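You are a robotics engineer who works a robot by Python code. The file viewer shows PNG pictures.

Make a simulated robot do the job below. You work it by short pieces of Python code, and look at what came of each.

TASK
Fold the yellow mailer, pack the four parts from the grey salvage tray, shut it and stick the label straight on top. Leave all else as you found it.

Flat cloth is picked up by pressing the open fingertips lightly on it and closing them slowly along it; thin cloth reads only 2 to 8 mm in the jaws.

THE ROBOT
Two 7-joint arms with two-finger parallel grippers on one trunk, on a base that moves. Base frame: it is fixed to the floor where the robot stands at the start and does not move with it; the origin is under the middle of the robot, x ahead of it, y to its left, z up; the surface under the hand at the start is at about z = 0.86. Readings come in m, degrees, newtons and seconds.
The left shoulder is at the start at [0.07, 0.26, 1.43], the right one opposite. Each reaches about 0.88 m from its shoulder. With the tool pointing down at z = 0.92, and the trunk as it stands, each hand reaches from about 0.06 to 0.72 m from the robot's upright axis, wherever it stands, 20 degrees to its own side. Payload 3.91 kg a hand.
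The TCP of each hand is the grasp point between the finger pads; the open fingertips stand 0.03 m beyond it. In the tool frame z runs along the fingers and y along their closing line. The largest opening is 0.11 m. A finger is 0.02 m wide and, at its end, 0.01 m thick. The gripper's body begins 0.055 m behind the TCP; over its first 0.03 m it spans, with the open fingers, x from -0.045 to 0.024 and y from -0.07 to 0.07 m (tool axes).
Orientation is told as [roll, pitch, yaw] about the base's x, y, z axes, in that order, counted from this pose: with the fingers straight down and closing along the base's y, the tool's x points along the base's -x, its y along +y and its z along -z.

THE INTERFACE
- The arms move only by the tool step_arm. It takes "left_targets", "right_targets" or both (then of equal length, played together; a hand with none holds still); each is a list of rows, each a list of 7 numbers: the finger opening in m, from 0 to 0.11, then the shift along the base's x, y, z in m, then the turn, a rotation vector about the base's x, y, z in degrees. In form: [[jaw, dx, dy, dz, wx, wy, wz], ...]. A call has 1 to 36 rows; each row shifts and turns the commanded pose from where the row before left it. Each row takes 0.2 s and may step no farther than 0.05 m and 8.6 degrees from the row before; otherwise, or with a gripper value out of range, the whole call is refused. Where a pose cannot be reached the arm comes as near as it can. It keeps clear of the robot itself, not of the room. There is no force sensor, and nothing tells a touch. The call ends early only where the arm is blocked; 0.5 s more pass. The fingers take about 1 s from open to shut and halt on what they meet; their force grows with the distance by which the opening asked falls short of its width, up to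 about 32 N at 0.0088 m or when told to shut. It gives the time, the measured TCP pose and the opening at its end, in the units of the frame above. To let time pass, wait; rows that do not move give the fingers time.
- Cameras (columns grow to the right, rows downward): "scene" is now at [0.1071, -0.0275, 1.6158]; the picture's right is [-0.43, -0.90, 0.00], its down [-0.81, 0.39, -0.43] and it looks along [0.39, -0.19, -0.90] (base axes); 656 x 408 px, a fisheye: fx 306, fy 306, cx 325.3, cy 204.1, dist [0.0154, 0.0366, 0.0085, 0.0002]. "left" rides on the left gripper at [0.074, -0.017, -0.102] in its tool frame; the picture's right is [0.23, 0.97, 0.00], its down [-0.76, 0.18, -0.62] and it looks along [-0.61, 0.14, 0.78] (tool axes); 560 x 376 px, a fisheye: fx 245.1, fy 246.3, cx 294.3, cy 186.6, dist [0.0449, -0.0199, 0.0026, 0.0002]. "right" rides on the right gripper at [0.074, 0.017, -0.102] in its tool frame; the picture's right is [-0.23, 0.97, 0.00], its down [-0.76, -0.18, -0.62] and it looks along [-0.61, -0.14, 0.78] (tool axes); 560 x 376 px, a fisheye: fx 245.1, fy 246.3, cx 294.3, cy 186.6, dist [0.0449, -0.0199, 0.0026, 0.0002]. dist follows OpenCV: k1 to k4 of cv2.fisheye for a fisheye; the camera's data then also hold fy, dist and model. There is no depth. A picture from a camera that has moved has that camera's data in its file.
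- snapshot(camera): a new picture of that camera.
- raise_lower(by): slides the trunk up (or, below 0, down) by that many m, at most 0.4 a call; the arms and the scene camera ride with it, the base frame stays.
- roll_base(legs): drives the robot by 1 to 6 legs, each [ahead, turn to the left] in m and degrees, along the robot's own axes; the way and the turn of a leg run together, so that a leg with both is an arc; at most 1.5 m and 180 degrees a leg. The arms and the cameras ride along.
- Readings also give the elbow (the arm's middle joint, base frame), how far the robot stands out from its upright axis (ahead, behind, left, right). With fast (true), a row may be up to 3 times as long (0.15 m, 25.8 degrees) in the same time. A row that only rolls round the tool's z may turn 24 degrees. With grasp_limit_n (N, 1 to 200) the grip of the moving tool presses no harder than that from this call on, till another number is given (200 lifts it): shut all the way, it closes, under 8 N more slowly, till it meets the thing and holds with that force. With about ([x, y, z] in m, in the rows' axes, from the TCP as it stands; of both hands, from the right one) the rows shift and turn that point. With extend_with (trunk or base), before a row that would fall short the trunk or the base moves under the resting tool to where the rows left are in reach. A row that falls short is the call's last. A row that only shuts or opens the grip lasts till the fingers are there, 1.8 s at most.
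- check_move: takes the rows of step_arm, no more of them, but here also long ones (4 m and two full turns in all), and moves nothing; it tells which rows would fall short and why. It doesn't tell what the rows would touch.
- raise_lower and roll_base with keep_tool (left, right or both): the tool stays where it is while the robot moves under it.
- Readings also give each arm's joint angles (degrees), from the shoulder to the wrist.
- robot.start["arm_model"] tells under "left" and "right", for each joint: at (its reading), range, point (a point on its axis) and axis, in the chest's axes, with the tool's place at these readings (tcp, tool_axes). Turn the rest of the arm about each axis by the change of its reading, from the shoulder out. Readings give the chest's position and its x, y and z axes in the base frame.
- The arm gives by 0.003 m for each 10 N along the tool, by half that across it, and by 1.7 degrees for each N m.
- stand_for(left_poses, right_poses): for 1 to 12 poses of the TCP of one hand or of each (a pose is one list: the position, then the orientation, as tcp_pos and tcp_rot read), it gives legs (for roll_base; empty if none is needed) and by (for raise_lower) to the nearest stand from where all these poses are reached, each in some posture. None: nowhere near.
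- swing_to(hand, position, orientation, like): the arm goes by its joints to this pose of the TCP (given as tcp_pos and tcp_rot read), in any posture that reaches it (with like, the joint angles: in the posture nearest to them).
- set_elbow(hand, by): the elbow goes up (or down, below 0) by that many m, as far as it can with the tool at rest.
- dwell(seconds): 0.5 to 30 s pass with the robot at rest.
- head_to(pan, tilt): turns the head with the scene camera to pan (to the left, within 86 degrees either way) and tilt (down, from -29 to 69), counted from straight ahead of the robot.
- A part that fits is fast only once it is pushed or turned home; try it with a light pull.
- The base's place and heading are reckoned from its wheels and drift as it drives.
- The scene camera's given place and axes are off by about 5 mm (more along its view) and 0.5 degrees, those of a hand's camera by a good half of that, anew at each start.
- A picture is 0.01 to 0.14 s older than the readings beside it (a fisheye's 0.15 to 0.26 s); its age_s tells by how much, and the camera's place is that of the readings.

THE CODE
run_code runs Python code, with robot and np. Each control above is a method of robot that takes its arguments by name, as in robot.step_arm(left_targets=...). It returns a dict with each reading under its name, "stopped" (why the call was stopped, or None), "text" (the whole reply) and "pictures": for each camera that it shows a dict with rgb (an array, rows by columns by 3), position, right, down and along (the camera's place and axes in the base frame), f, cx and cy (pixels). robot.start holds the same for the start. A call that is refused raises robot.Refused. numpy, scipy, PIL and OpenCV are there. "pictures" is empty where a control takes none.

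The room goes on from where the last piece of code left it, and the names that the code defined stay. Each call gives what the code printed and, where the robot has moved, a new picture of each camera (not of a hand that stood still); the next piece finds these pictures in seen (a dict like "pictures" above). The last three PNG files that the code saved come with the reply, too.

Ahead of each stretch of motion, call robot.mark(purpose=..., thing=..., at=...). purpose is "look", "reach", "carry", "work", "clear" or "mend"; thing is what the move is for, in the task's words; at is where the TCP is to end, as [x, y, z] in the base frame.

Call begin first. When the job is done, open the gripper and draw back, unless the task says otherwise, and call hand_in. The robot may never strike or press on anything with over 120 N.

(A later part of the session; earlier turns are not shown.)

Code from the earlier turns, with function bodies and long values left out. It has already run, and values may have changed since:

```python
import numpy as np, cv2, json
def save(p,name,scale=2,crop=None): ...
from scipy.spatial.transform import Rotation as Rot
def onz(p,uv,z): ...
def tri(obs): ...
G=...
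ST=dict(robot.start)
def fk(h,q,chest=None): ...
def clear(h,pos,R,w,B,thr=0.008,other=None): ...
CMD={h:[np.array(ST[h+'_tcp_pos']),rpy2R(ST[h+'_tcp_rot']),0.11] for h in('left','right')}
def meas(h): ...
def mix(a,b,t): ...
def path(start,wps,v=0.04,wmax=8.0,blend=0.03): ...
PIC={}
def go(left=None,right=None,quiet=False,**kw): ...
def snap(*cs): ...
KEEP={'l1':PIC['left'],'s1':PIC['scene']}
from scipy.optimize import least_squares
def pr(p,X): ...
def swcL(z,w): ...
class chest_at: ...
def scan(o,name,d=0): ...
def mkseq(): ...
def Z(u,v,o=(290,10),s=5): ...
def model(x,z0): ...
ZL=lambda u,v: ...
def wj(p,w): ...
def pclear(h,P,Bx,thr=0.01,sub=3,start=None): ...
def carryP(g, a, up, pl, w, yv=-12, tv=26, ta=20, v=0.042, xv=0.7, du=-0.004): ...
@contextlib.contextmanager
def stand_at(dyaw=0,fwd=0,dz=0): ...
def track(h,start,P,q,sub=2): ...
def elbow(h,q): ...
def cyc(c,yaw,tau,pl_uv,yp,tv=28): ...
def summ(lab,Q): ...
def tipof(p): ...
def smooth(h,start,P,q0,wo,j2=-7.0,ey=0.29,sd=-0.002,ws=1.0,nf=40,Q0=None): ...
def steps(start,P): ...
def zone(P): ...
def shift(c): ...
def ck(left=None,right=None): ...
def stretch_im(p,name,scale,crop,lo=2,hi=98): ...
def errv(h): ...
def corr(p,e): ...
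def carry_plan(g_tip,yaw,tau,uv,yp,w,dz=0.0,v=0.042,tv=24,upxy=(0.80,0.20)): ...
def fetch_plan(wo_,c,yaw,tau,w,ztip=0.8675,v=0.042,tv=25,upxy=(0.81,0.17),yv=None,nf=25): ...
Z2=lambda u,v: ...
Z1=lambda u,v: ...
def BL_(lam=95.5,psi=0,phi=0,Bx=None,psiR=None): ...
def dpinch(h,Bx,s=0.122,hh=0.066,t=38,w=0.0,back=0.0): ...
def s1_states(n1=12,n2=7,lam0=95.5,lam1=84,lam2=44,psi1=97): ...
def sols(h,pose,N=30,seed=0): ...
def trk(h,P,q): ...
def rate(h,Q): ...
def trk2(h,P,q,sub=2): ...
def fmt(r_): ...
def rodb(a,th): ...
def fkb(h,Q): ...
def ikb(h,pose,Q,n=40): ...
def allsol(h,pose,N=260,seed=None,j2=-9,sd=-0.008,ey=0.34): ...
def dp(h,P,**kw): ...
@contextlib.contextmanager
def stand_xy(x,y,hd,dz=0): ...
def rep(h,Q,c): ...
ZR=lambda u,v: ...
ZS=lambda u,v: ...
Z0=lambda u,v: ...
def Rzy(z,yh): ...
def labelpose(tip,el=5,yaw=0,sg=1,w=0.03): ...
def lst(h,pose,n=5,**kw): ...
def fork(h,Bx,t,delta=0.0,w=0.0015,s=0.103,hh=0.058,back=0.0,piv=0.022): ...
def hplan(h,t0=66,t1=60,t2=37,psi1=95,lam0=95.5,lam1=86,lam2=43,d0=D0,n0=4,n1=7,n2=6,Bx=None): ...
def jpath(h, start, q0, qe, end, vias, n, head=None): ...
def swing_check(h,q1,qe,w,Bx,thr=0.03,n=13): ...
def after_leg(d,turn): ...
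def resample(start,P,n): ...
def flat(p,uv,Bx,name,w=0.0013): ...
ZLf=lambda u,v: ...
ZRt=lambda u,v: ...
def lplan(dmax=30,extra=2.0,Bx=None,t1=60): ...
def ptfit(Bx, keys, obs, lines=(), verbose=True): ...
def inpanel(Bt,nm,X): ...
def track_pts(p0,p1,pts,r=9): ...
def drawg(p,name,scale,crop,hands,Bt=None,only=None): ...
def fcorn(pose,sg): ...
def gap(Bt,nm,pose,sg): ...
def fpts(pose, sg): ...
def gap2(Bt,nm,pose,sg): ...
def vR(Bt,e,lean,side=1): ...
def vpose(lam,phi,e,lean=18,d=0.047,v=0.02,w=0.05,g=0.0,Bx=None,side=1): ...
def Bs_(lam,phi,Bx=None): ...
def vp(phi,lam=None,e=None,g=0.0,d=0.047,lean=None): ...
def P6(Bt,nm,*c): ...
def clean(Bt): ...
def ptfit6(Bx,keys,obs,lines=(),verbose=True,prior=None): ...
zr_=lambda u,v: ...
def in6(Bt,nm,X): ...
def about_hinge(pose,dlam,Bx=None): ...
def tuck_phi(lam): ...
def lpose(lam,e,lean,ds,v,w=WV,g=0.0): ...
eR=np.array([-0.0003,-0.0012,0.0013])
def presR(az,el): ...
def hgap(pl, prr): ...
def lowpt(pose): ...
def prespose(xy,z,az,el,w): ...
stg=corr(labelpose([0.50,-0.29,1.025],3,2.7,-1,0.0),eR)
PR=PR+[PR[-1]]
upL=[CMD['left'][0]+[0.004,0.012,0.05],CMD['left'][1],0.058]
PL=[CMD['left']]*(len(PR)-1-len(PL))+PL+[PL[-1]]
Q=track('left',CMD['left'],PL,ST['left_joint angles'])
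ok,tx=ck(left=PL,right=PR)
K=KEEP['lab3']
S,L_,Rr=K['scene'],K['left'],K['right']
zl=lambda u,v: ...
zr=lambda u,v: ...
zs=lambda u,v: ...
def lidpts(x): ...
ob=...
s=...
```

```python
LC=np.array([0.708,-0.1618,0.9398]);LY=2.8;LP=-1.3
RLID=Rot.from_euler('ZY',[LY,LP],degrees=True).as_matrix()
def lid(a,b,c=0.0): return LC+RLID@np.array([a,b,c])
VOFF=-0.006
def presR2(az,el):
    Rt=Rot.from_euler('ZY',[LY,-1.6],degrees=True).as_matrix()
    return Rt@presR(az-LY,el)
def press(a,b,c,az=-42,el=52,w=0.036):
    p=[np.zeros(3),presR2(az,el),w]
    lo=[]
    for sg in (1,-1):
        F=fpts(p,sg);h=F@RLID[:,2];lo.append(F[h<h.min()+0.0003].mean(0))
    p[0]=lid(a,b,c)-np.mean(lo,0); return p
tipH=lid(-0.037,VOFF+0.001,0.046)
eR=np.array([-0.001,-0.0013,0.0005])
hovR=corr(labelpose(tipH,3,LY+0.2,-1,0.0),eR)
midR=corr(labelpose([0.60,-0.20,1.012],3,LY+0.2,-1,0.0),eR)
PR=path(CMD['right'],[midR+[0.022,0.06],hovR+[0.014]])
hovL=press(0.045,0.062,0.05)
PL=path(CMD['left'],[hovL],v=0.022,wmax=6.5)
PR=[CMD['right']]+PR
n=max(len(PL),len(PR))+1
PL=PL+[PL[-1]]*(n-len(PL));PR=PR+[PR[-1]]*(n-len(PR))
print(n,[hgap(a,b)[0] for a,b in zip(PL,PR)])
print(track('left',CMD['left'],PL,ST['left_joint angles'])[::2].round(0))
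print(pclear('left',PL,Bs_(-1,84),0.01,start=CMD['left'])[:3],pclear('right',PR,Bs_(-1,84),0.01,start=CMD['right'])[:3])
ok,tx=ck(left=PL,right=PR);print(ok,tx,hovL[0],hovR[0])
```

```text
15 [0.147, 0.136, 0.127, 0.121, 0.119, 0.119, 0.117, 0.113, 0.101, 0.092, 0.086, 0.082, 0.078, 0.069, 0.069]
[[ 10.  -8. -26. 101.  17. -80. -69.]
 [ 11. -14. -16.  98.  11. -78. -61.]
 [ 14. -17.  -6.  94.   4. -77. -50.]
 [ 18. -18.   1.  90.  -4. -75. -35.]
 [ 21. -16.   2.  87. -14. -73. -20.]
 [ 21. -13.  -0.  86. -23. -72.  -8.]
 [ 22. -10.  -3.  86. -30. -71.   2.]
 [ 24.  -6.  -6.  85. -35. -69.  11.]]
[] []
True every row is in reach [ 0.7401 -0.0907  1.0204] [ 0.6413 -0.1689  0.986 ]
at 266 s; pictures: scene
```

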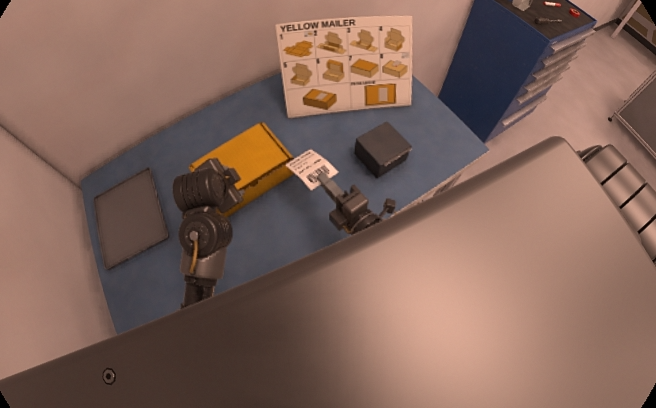

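```python
for i in (0,3,6,9):
    Q=allsol('left',PL[i],j2=-23,ey=9);E=np.array([fk('left',q)[2][3] for q in Q]);print(i,'max elbow y',E[:,1].max().round(2),'wrist',fk('left',Q[0])[2][5].round(3))
qL=ST['left_joint angles'];s0=CMD['left']
for fr in (0.2,0.35,0.5):
  for dy in (0.0,0.02,0.04):
    mR=mix(s0,hovL,fr)[1]
    mid=[s0[0]+(hovL[0]-s0[0])*0.55+[0,dy,0],mR,0.047]
    P=path(s0,[mid+[0.022,0.06],hovL+[0.022]],wmax=7.5)
    Q=track('left',s0,P,qL);print(fr,dy,len(P),Q[:,1].round(0),Q[-1].round(0))
```

```text
0 max elbow y 0.23 wrist [ 0.547 -0.048  1.162]
3 max elbow y 0.25 wrist [ 0.592 -0.032  1.165]
6 max elbow y 0.25 wrist [ 0.635 -0.017  1.167]
9 max elbow y 0.25 wrist [ 0.649 -0.013  1.168]
0.2 0.0 9 [ -8. -10. -12. -15. -16. -17. -18. -18. -18.] [ 21. -18.   3.  87. -10. -74. -25.]
0.2 0.02 9 [ -7. -10. -12. -15. -16. -18. -18. -18. -18.] [ 21. -18.   3.  87.  -8. -74. -27.]
0.2 0.04 9 [ -7. -10. -12. -15. -17. -18. -19. -19. -19.] [ 21. -19.   4.  87.  -6. -74. -29.]
0.35 0.0 8 [ -8. -11. -14. -16. -17. -18. -18. -18.] [ 21. -18.   3.  87.  -8. -74. -27.]
0.35 0.02 8 [ -8. -11. -14. -16. -18. -19. -19. -19.] [ 21. -19.   4.  87.  -6. -74. -29.]
0.35 0.04 8 [ -8. -11. -14. -17. -18. -19. -20. -20.] [ 21. -20.   4.  87.  -5. -74. -31.]
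0.5 0.0 7 [ -9. -12. -15. -17. -18. -19. -19.] [ 21. -19.   4.  87.  -6. -74. -30.]
0.5 0.02 7 [ -9. -13. -16. -18. -19. -20. -20.] [ 21. -20.   4.  87.  -4. -74. -32.]
0.5 0.04 8 [ -8. -12. -15. -17. -19. -20. -20. -19.] [ 21. -19.   4.  87.  -5. -74. -31.]
at 266 s; pictures: none, as the robot has not moved
```

```python
ok,tx=ck(left=PL,right=PR)
if ok:
    robot.mark(purpose='carry',thing='label',at=[float(x) for x in hovR[0]])
    go(left=PL,right=PR)
    snap()
    KEEP['lab4']={k:PIC[k] for k in PIC}
    save(PIC['scene'],'s.png',6,(170,100,350,250))
    save(PIC['right'],'r.png',2)
    save(PIC['left'],'l.png',2)
```

```text
NOTE ["left joints allow a turn about the tool's z of: [300.0, 0.0]", "right joints allow a turn about the tool's z of: [150.0, -130.0]"]
left [ 0.7409 -0.0921  1.022 ] [1.5, -39.1, -43.1] w 0.0362 err mm [ 0.8 -1.4  1.6] deg [ 0.  -0.  -0.2] q [22.3, -10.5, -2.3, 85.7, -28.2, -71.5, -0.5] elb [0.3729, 0.0883, 1.0974]
right [ 0.64   -0.17    0.9862] [-87.0, 0.0, 93.1] w 0.0 err mm [-1.3 -1.1  0.2] deg [0.  0.  0.1] q [12.4, 5.9, -63.0, 79.3, 47.5, -6.7, -73.3] elb [0.2239, -0.3551, 1.0617]
t 271.3 chest [0.1048, -0.061, 1.4279]
at 271 s; pictures: scene, right, left, s.png, r.png, l.png
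```

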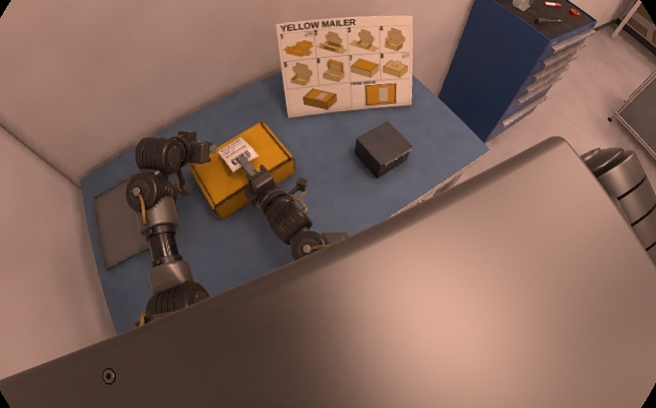

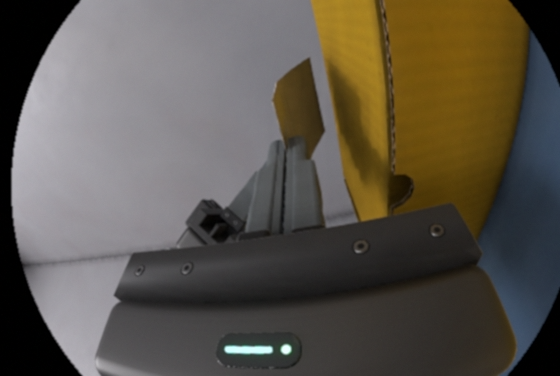

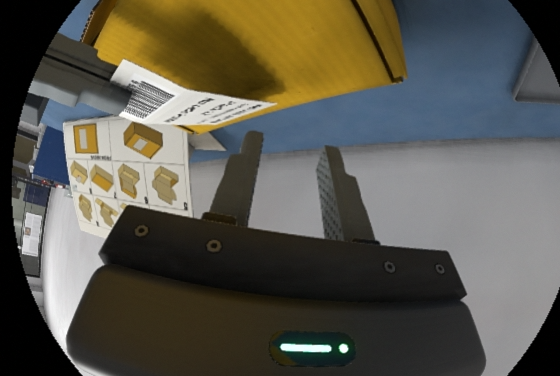

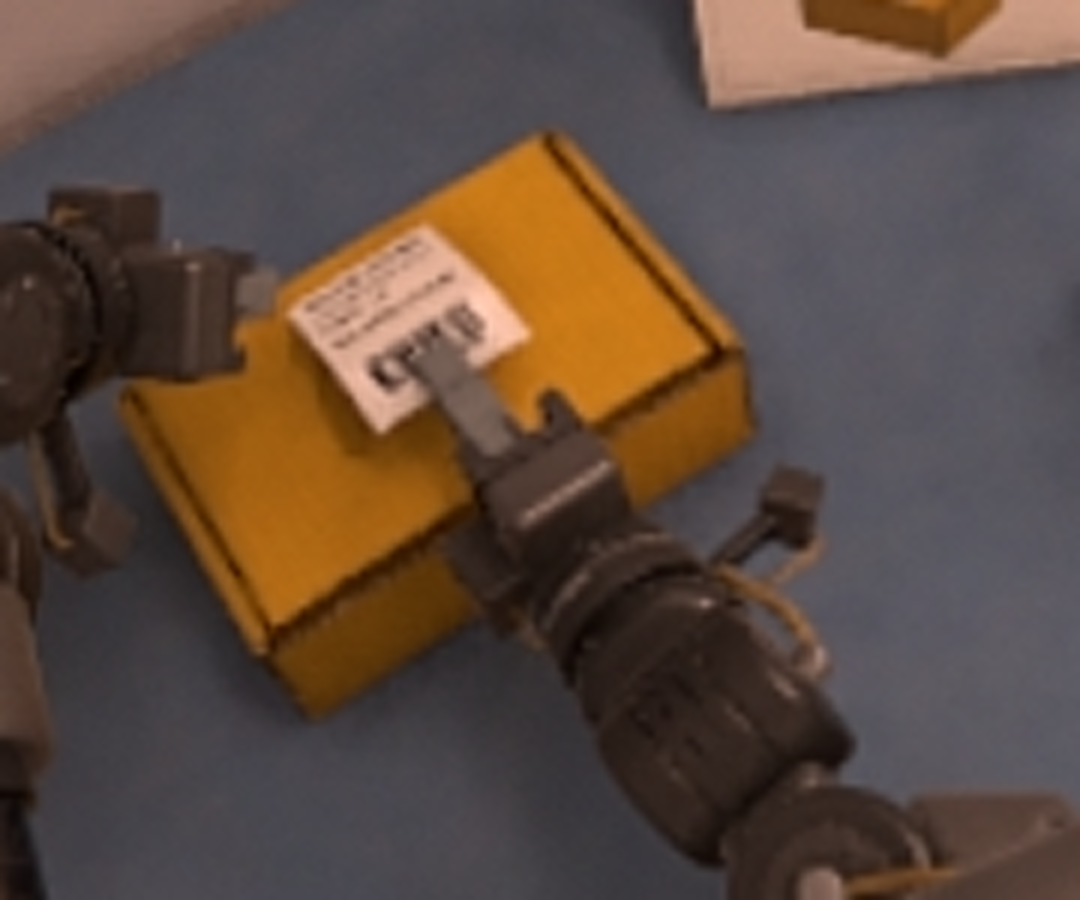

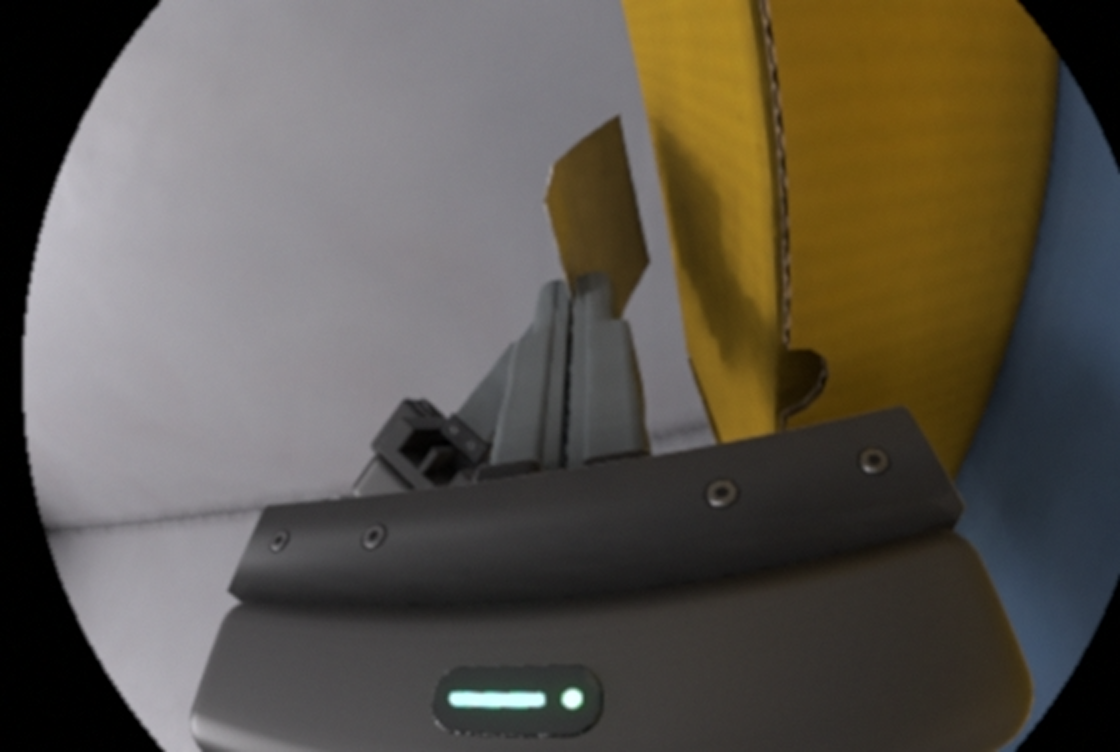

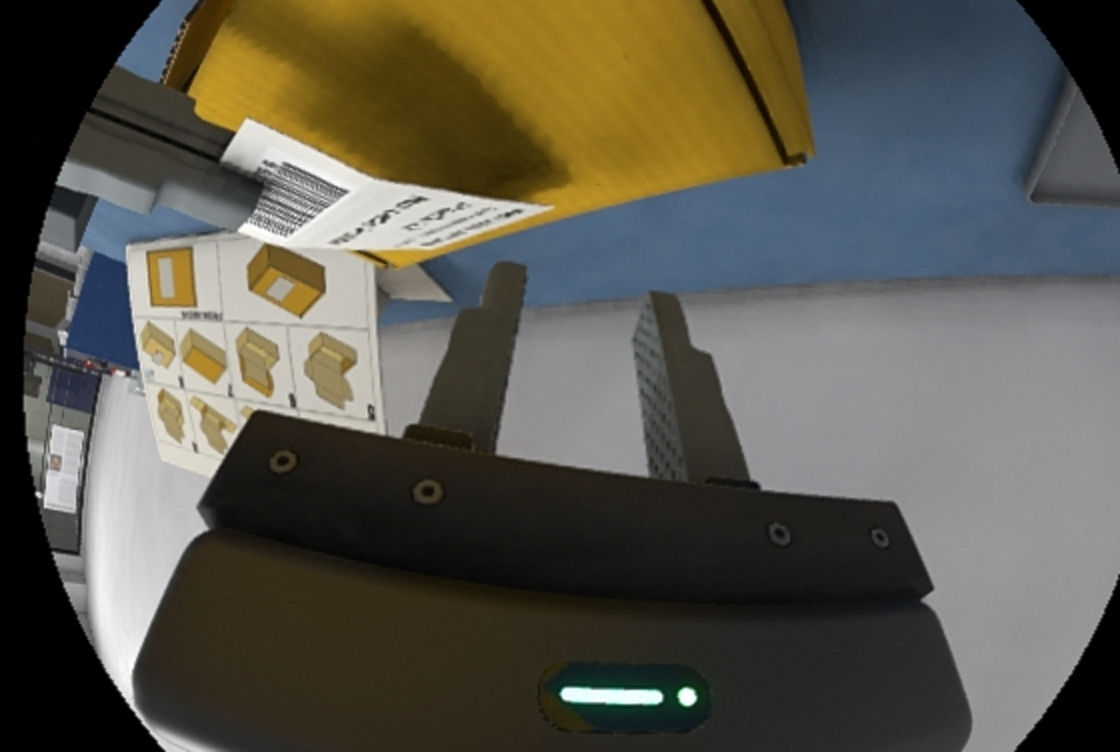

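```python
K=KEEP['lab4'];S,L_,Rr=K['scene'],K['left'],K['right']
zs=lambda u,v:np.array(Z(u,v,(170,100),6)); z2=lambda u,v:np.array([u/2-0.5,v/2-0.5])
inl=lambda X:(RLID.T@(np.array(X)-LC)).round(4)
X,r=tri([(S,zs(286,316)),(Rr,z2(649,261)),(L_,z2(555,207))]);print('farL',inl(X),r)
X,r=tri([(S,zs(425,221)),(Rr,z2(619,116))]);print('farR',inl(X),r)
X,r=tri([(S,zs(378,434)),(L_,z2(247,118))]);print('nearL',inl(X),r)
X,r=tri([(S,zs(532,332)),(Rr,z2(544,201))]);print('nearR',inl(X),r)
for nm,px in (('RR',zs(542,135)),('FR',zs(718,350)),('FL',zs(272,630))): print(nm,inl(onz(S,px,0.9415 if nm[0]=='R' else 0.938)))
print('RL left',inl(onz(L_,z2(782,166),0.9415)))
m=meas('right');print('tip',inl(tipof(m)))
for nm,t in (('nearL',(-0.0378,0,0.013)),('nearR',(0.0398,0,0.013)),('farL',(-0.0376,0.024,0.126)),('farR',(0.0387,0.023,0.126))): print('model',nm,inl(m[0]+m[1]@np.array(t)))
stretch_im(L_,'l.png',6,(90,45,290,140),1,99.5)
```

```text
farL [0.0523 0.0338 0.0154] [array([ 0.1, -0.7]), array([1.5, 1.4]), array([-0.7,  0.2])]
farR [ 0.0541 -0.0419  0.0167] [array([-0.2,  0.3]), array([-0.7, -1. ])]
nearL [-0.0542  0.0324  0.048 ] [array([-0. , -0.1]), array([-0.2, -0.7])]
nearR [-0.0531 -0.0444  0.0489] [array([-0.2,  0.2]), array([-0.9, -1.2])]
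RR [ 0.0777 -0.1175 -0.0001]
FR [-0.0797 -0.1164  0.    ]
FL [-0.0772  0.1143 -0.    ]
RL left [ 0.0776  0.1124 -0.0001]
tip [-0.0373 -0.0047  0.0457]
model nearL [-0.0545  0.033   0.047 ]
model nearR [-0.0541 -0.0446  0.047 ]
model farL [0.0564 0.0334 0.0146]
model farR [ 0.0569 -0.0429  0.0156]
at 271 s; pictures: l.png
```

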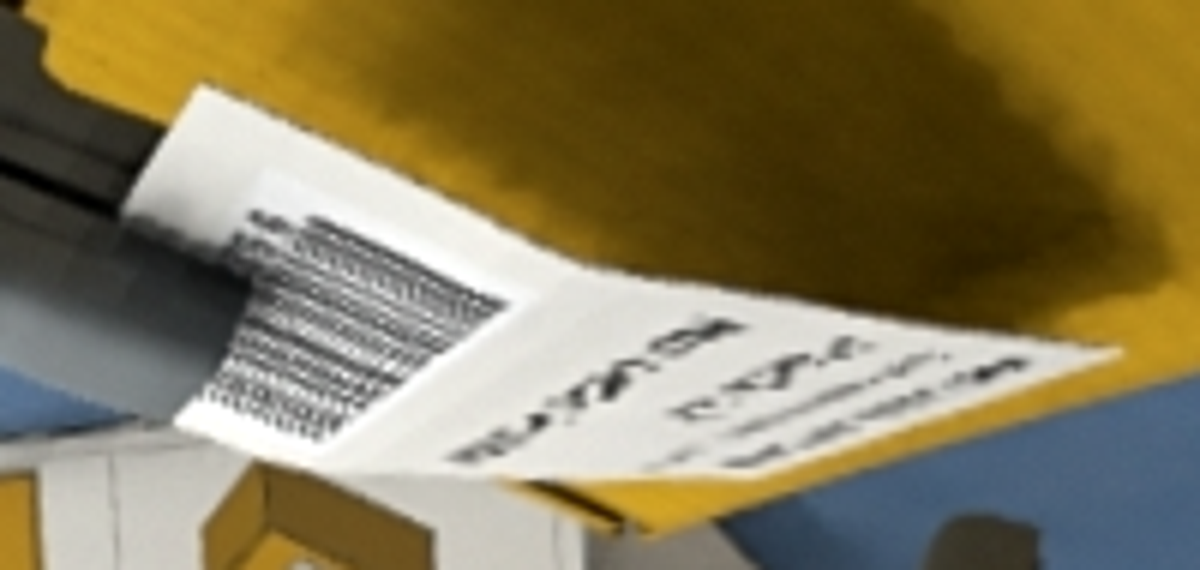

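```python
eR=np.array([-0.0013,-0.0011,0.0008]);eL=np.array([0.0008,-0.0012,0.0016])
YW=2.2
r1=corr(labelpose(lid(-0.0372,VOFF+0.001,0.031),3.5,YW,-1,0.0),eR)
r2=corr(labelpose(lid(-0.0400,VOFF+0.001,0.0138),5,YW,-1,0.0),eR)
PR=path(CMD['right'],[r1+[0.007,0.003],r2+[0.0045]])
l1=corr(press(0.039,VOFF+0.006,0.030,w=0.024),eL)
l2=corr(press(0.0385,VOFF,0.006,w=0.024),eL)
l3=corr(press(0.0385,VOFF,-0.0028,w=0.024),eL)
PLa=resample(CMD['left'],path(CMD['left'],[l1],v=0.005),len(PR))
PL=PLa+path(l1,[l2+[0.009,0.002],l3+[0.004]])+[l3]*2
PRp=PR+[PR[-1]]*(len(PL)-len(PR))
print(len(PR),len(PL),[hgap(a,b)[0] for a,b in zip(PL,PRp)])
print(clear('right',*r2,Bs_(-1,84),0.012),[c for c in clear('left',*l3,Bs_(-1,84),0.012) if c[0][:3]!='tip'])
ok,tx=ck(left=PL,right=PRp);print(ok,tx)
if ok:
    robot.mark(purpose='work',thing='label',at=[float(x) for x in r2[0]])
    go(left=PL,right=PRp)
    snap()
    KEEP['lab5']={k:PIC[k] for k in PIC}
    save(PIC['scene'],'s.png',6,(170,100,350,250))
    save(PIC['right'],'r.png',2)
    save(PIC['left'],'l.png',2)
    m=meas('left');print('left tips c',[round(float(((fpts(m,sg)-LC)@RLID[:,2]).min()),4) for sg in (1,-1)],'right tip',inl(tipof(meas('right'))))
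```

```text
6 13 [0.064, 0.06, 0.056, 0.054, 0.053, 0.045, 0.044, 0.044, 0.038, 0.034, 0.031, 0.031, 0.031]
[('fin+', 'front', 5.2), ('tip+', 'lid', 7.1), ('fin+', 'lid', 6.1), ('tip+', 'tuck', 10.4), ('fin+', 'tuck', 6.1)] []
True every row is in reach
NOTE ["left joints allow a turn about the tool's z of: [310.0, 0.0]", "right joints allow a turn about the tool's z of: [130.0, -140.0]"]
left [ 0.7363 -0.1588  0.9689] [1.4, -39.4, -43.0] w 0.0241 err mm [-1.  -1.1  3.1] deg [-0.2 -0.2 -0.1] q [24.8, -9.1, -18.2, 71.6, -13.5, -58.4, 0.7] elb [0.3842, 0.0908, 1.1052]
right [ 0.6383 -0.1692  0.9562] [-85.4, 0.0, 92.1] w 0.0 err mm [-1.1 -0.4  1.7] deg [ 0.  -0.4 -0.1] q [12.4, 4.0, -63.5, 72.2, 48.3, -4.4, -69.8] elb [0.2271, -0.3437, 1.0627]
t 273.9 chest [0.1048, -0.0609, 1.4284]
left tips c [-0.0012, -0.0013] right tip [-0.0397 -0.0044  0.0149]
at 274 s; pictures: scene, right, left, s.png, r.png, l.png
```

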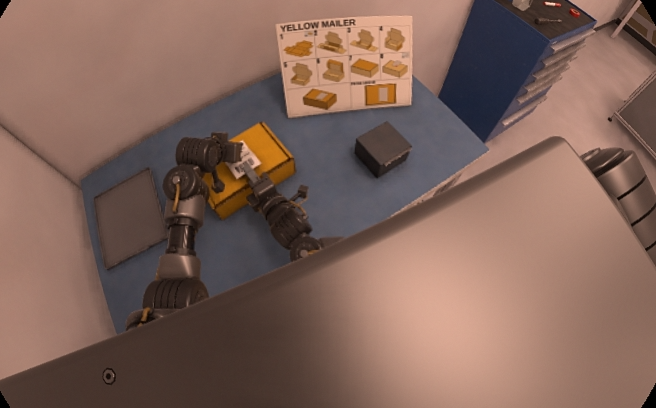

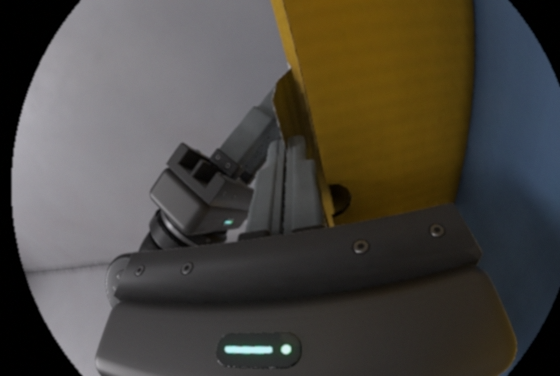

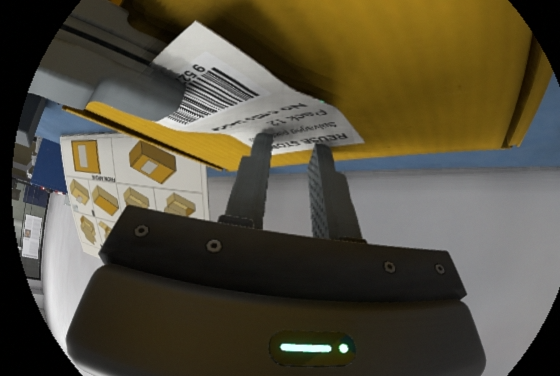

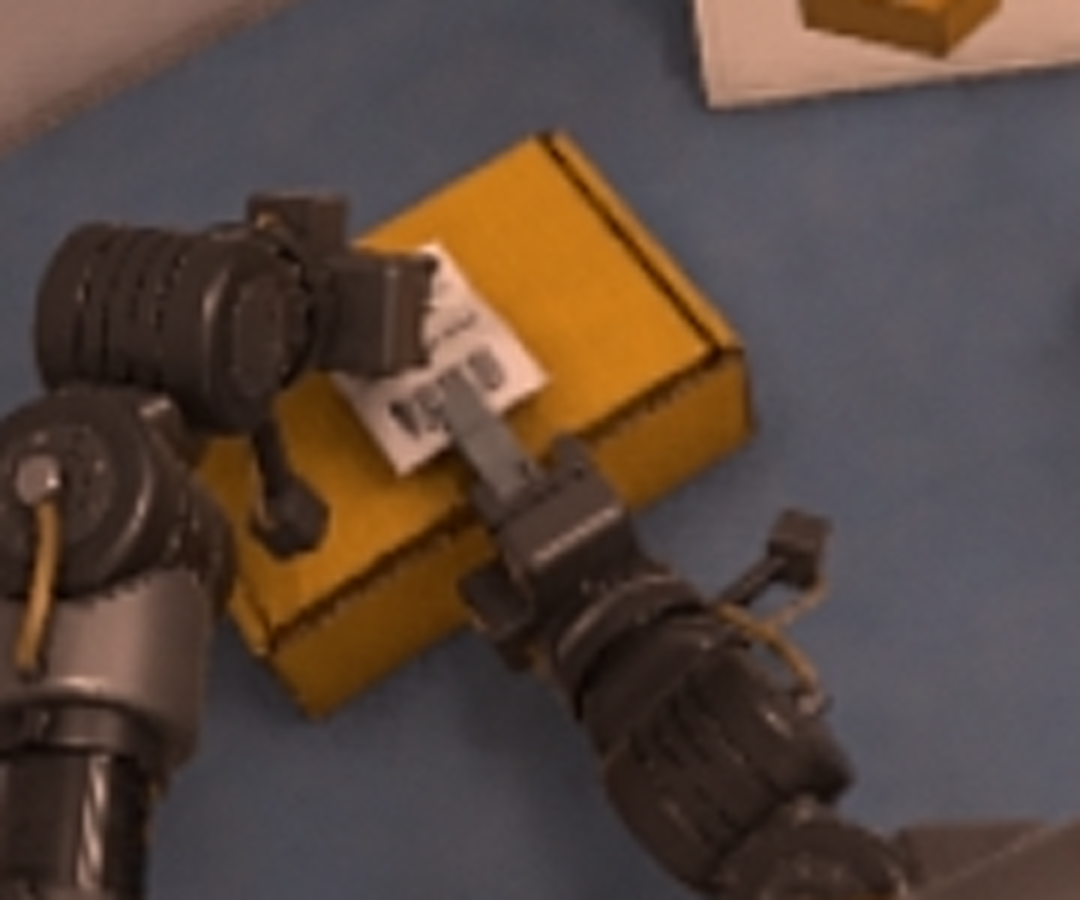

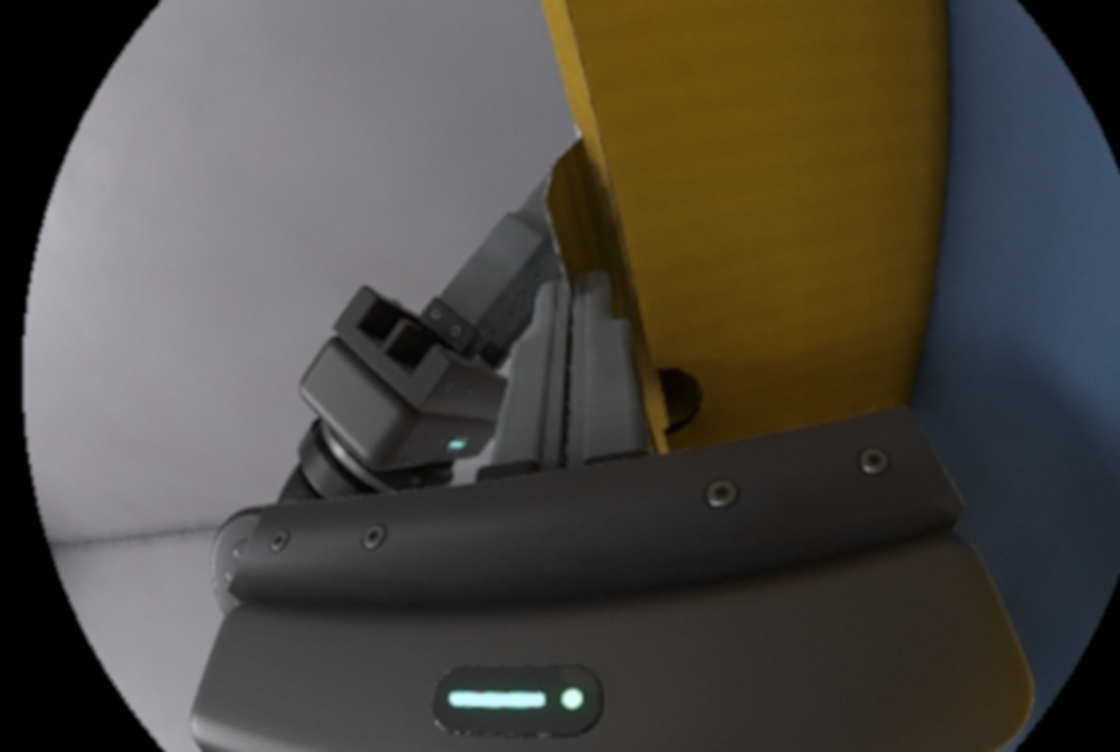

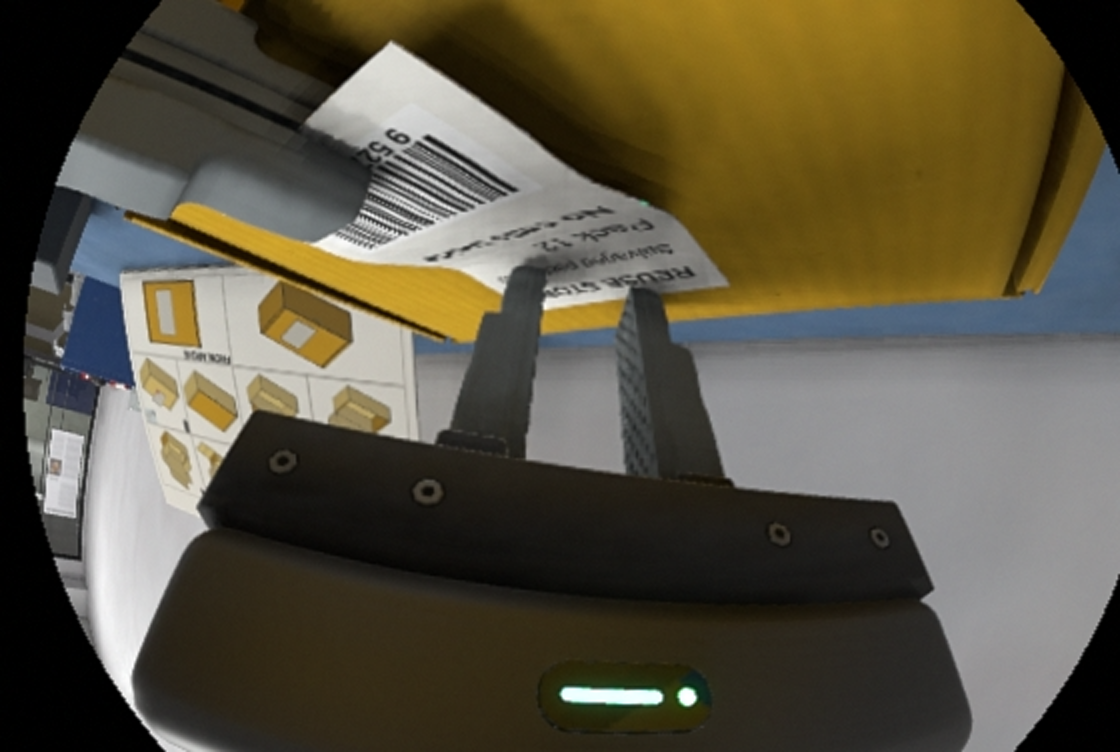

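```python
stretch_im(PIC['left'],'l.png',7,(215,65,385,175),1,99.8)
stretch_im(PIC['right'],'r.png',7,(250,30,360,180),1,99.5)
L_=PIC['left']
for nm,px in (('farL',z2(729,287)),('kink2L',z2(672,215))): print(nm,[inl(onz(L_,px,z)) for z in (0.9395,0.941)])
```

```text
farL [array([ 0.0586,  0.0296, -0.0016]), array([ 0.0555,  0.0307, -0.0001])]
kink2L [array([ 0.0164,  0.0307, -0.0007]), array([0.0143, 0.0319, 0.0009])]
at 274 s; pictures: l.png, r.png
```

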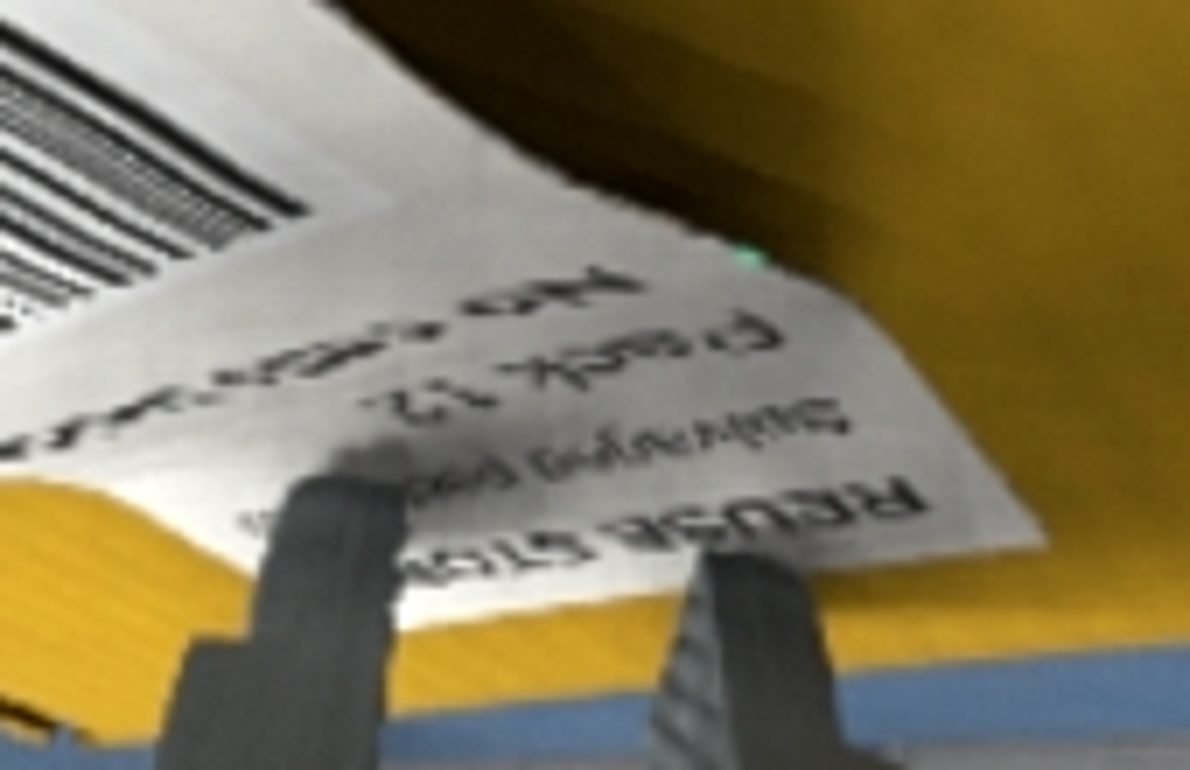

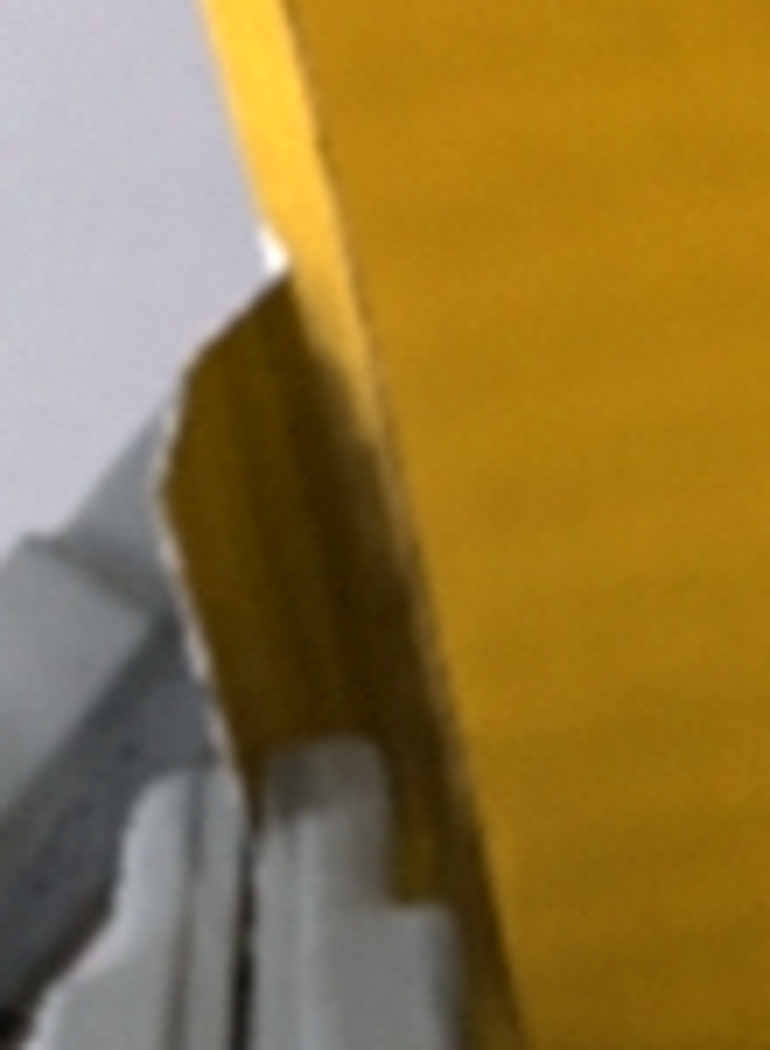

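```python
c=CMD['right'];ax=RLID[:,0]
o1=[c[0]+[0,0,0.0015],c[1],0.008]
b1=[o1[0]-ax*0.028+[0,0,0.001],c[1],0.009]
b2=[o1[0]-ax*0.075+[0,0,0.02],c[1],0.025]
b3=labelpose([0.50,-0.31,1.05],8,12,-1,0.06)
PR=[c,o1,o1,o1]+path(o1,[b1+[0.009,0.008],b2+[0.022,0.04],b3+[0.035]])
PR=PR+[PR[-1]]
l4=[CMD['left'][0]+[0,0,-0.0018],CMD['left'][1],CMD['left'][2]]
PL=[l4]*len(PR)
print(len(PR),min(hgap(a,b) for a,b in zip(PL,PR)),[x for x in pclear('right',PR,Bs_(-1,84),0.003,start=c)][:4])
ok,tx=ck(left=PL,right=PR);print(ok,tx)
if ok:
    robot.mark(purpose='clear',thing='label',at=[float(x) for x in b3[0]])
    go(left=PL,right=PR)
    snap()
    KEEP['lab6']={k:PIC[k] for k in PIC}
    save(PIC['scene'],'s.png',6,(170,100,350,250))
    save(PIC['right'],'r.png',2)
    save(PIC['left'],'l.png',2)
    m=meas('left');print('left tips c',[round(float(((fpts(m,sg)-LC)@RLID[:,2]).min()),4) for sg in (1,-1)])
```

```text
16 (0.023, 'body', 'tip-') [(1, 3, [('fin+', 'front', 2.7)]), (2, 1, [('fin+', 'front', 2.7)]), (2, 2, [('fin+', 'front', 2.7)]), (2, 3, [('fin+', 'front', 2.7)])]
True every row is in reach
NOTE ["left joints allow a turn about the tool's z of: [310.0, 0.0]", "right joints allow a turn about the tool's z of: [240.0, -100.0]"]
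left [ 0.7365 -0.1587  0.9684] [1.6, -39.6, -43.1] w 0.024 err mm [-0.8 -1.   4.4] deg [-0.2 -0.4 -0.1] q [24.8, -9.0, -18.2, 71.2, -13.4, -57.8, 0.6] elb [0.3886, 0.0878, 1.1074]
right [ 0.4696 -0.3159  1.0549] [-82.3, -0.3, 101.8] w 0.06 err mm [-1.3  0.3  0.7] deg [ 0.4 -0.2 -0.2] q [-1.1, 44.6, -68.1, 123.4, 49.1, -12.8, -73.4] elb [0.1021, -0.5747, 1.138]
t 277.5 chest [0.104, -0.0602, 1.4298]
left tips c [-0.0017, -0.0018]
at 278 s; pictures: scene, right, s.png, r.png, l.png
```

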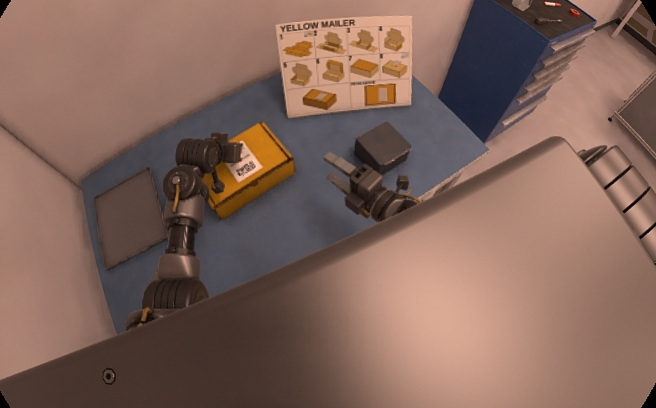

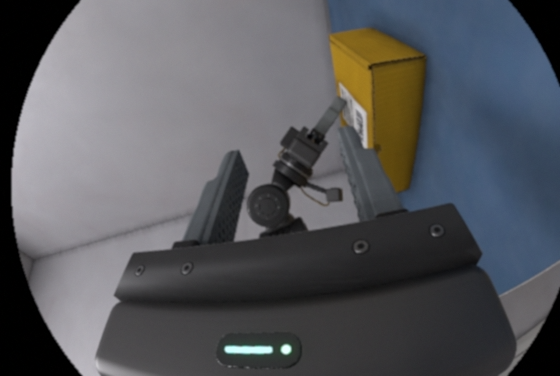

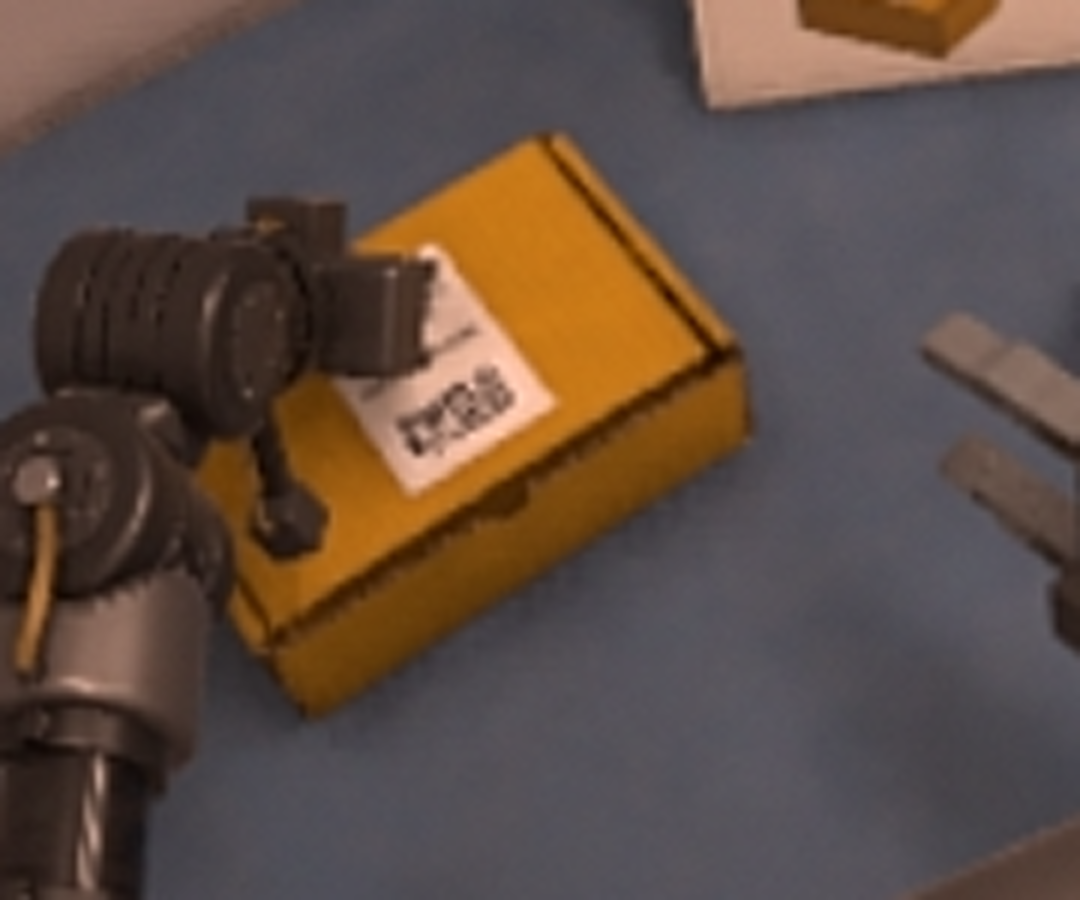

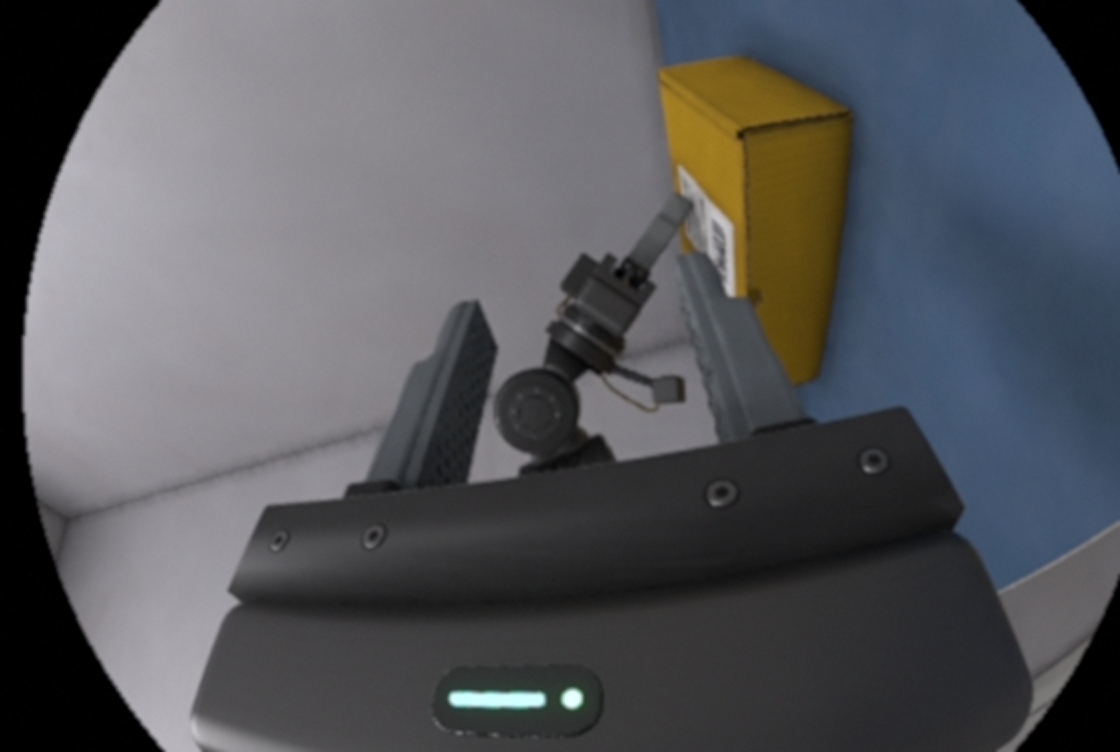

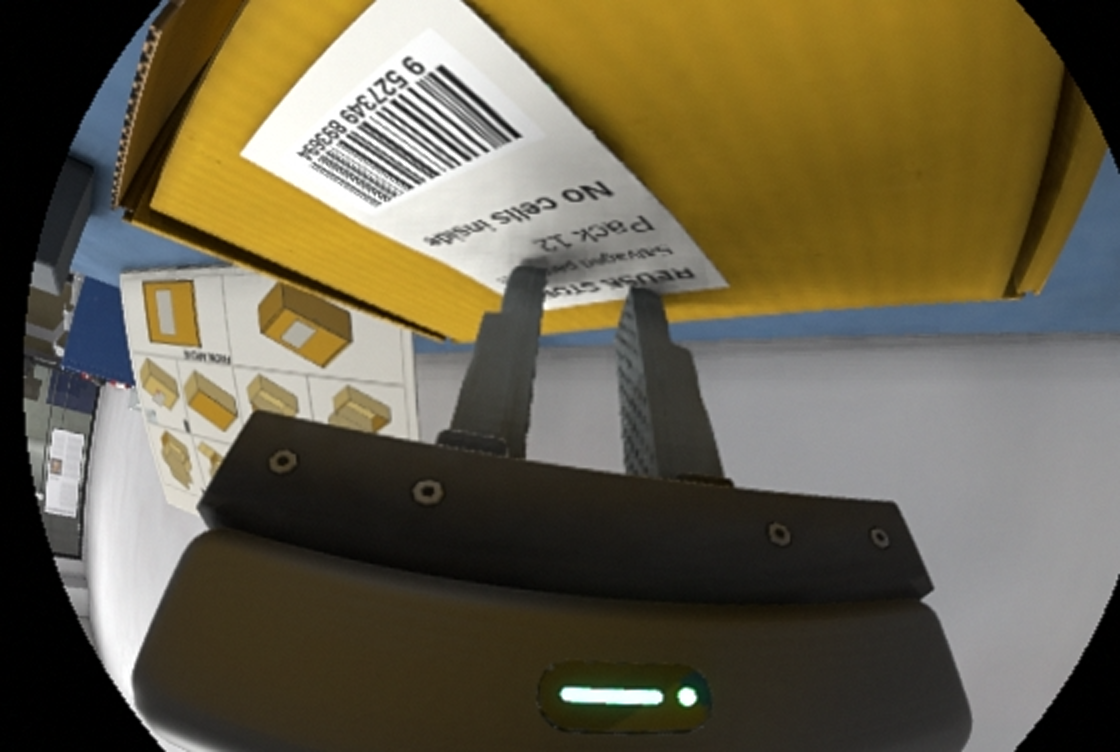

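```python
def dab(a0,a1,depth,az0,az1,w):
    u0=corr(press(a0-0.002,VOFF,0.008,az=az0,w=w),eL)
    u1=corr(press(a1+0.002,VOFF,0.009,az=az1,w=w),eL)
    d=corr(press(a1,VOFF,depth,az=az1,w=w),eL)
    d0=corr(press(a1,VOFF,0.001,az=az1,w=w),eL)
    return path(CMD['left'],[u0+[0.008,0.005],u1+[0.016,0.005],d0+[0.007,0.001],d+[0.004]])+[d]*2
PL=dab(0.0385,-0.002,-0.0052,-42,-39,0.024)
print(len(PL),[ (inl(np.mean([fpts(p,s)[((fpts(p,s)-LC)@RLID[:,2]).argmin()] for s in (1,-1)],0)+eL)[[0,2]]).tolist() for p in PL])
ok,tx=ck(left=PL);print(ok,tx)
if ok:
    robot.mark(purpose='work',thing='label',at=[float(x) for x in PL[-1][0]])
    go(left=PL)
    snap()
    KEEP['lab7']={k:PIC[k] for k in PIC}
    save(PIC['left'],'l.png',2)
    m=meas('left');print('left tips c',[round(float(((fpts(m,sg)-LC)@RLID[:,2]).min()),4) for sg in (1,-1)])
```

```text
9 [[0.0356, 0.0024], [0.0281, 0.0082], [0.014, 0.0086], [0.0005, 0.0085], [-0.0033, 0.0026], [-0.0037, -0.0016], [-0.0037, -0.0052], [-0.0037, -0.0052], [-0.0037, -0.0052]]
True every row is in reach
NOTE ["left joints allow a turn about the tool's z of: [310.0, 0.0]"]
left [ 0.6952 -0.1611  0.9679] [1.6, -39.8, -39.9] w 0.024 err mm [-1.4 -1.   5.4] deg [-0.3 -0.6  0.1] q [19.1, -7.4, -25.6, 80.2, -5.6, -60.7, 2.6] elb [0.3521, 0.0957, 1.0877]
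right [ 0.4697 -0.316   1.0546] [-82.4, -0.2, 101.7] w 0.06 err mm [-1.2  0.2  0.4] deg [ 0.3 -0.4 -0.3] q [-1.2, 44.5, -68.1, 123.3, 49.1, -12.7, -73.4] elb [0.1021, -0.5747, 1.138]
t 279.4 chest [0.104, -0.0602, 1.4299]
left tips c [-0.0012, -0.0014]
at 279 s; pictures: scene, left, l.png
```

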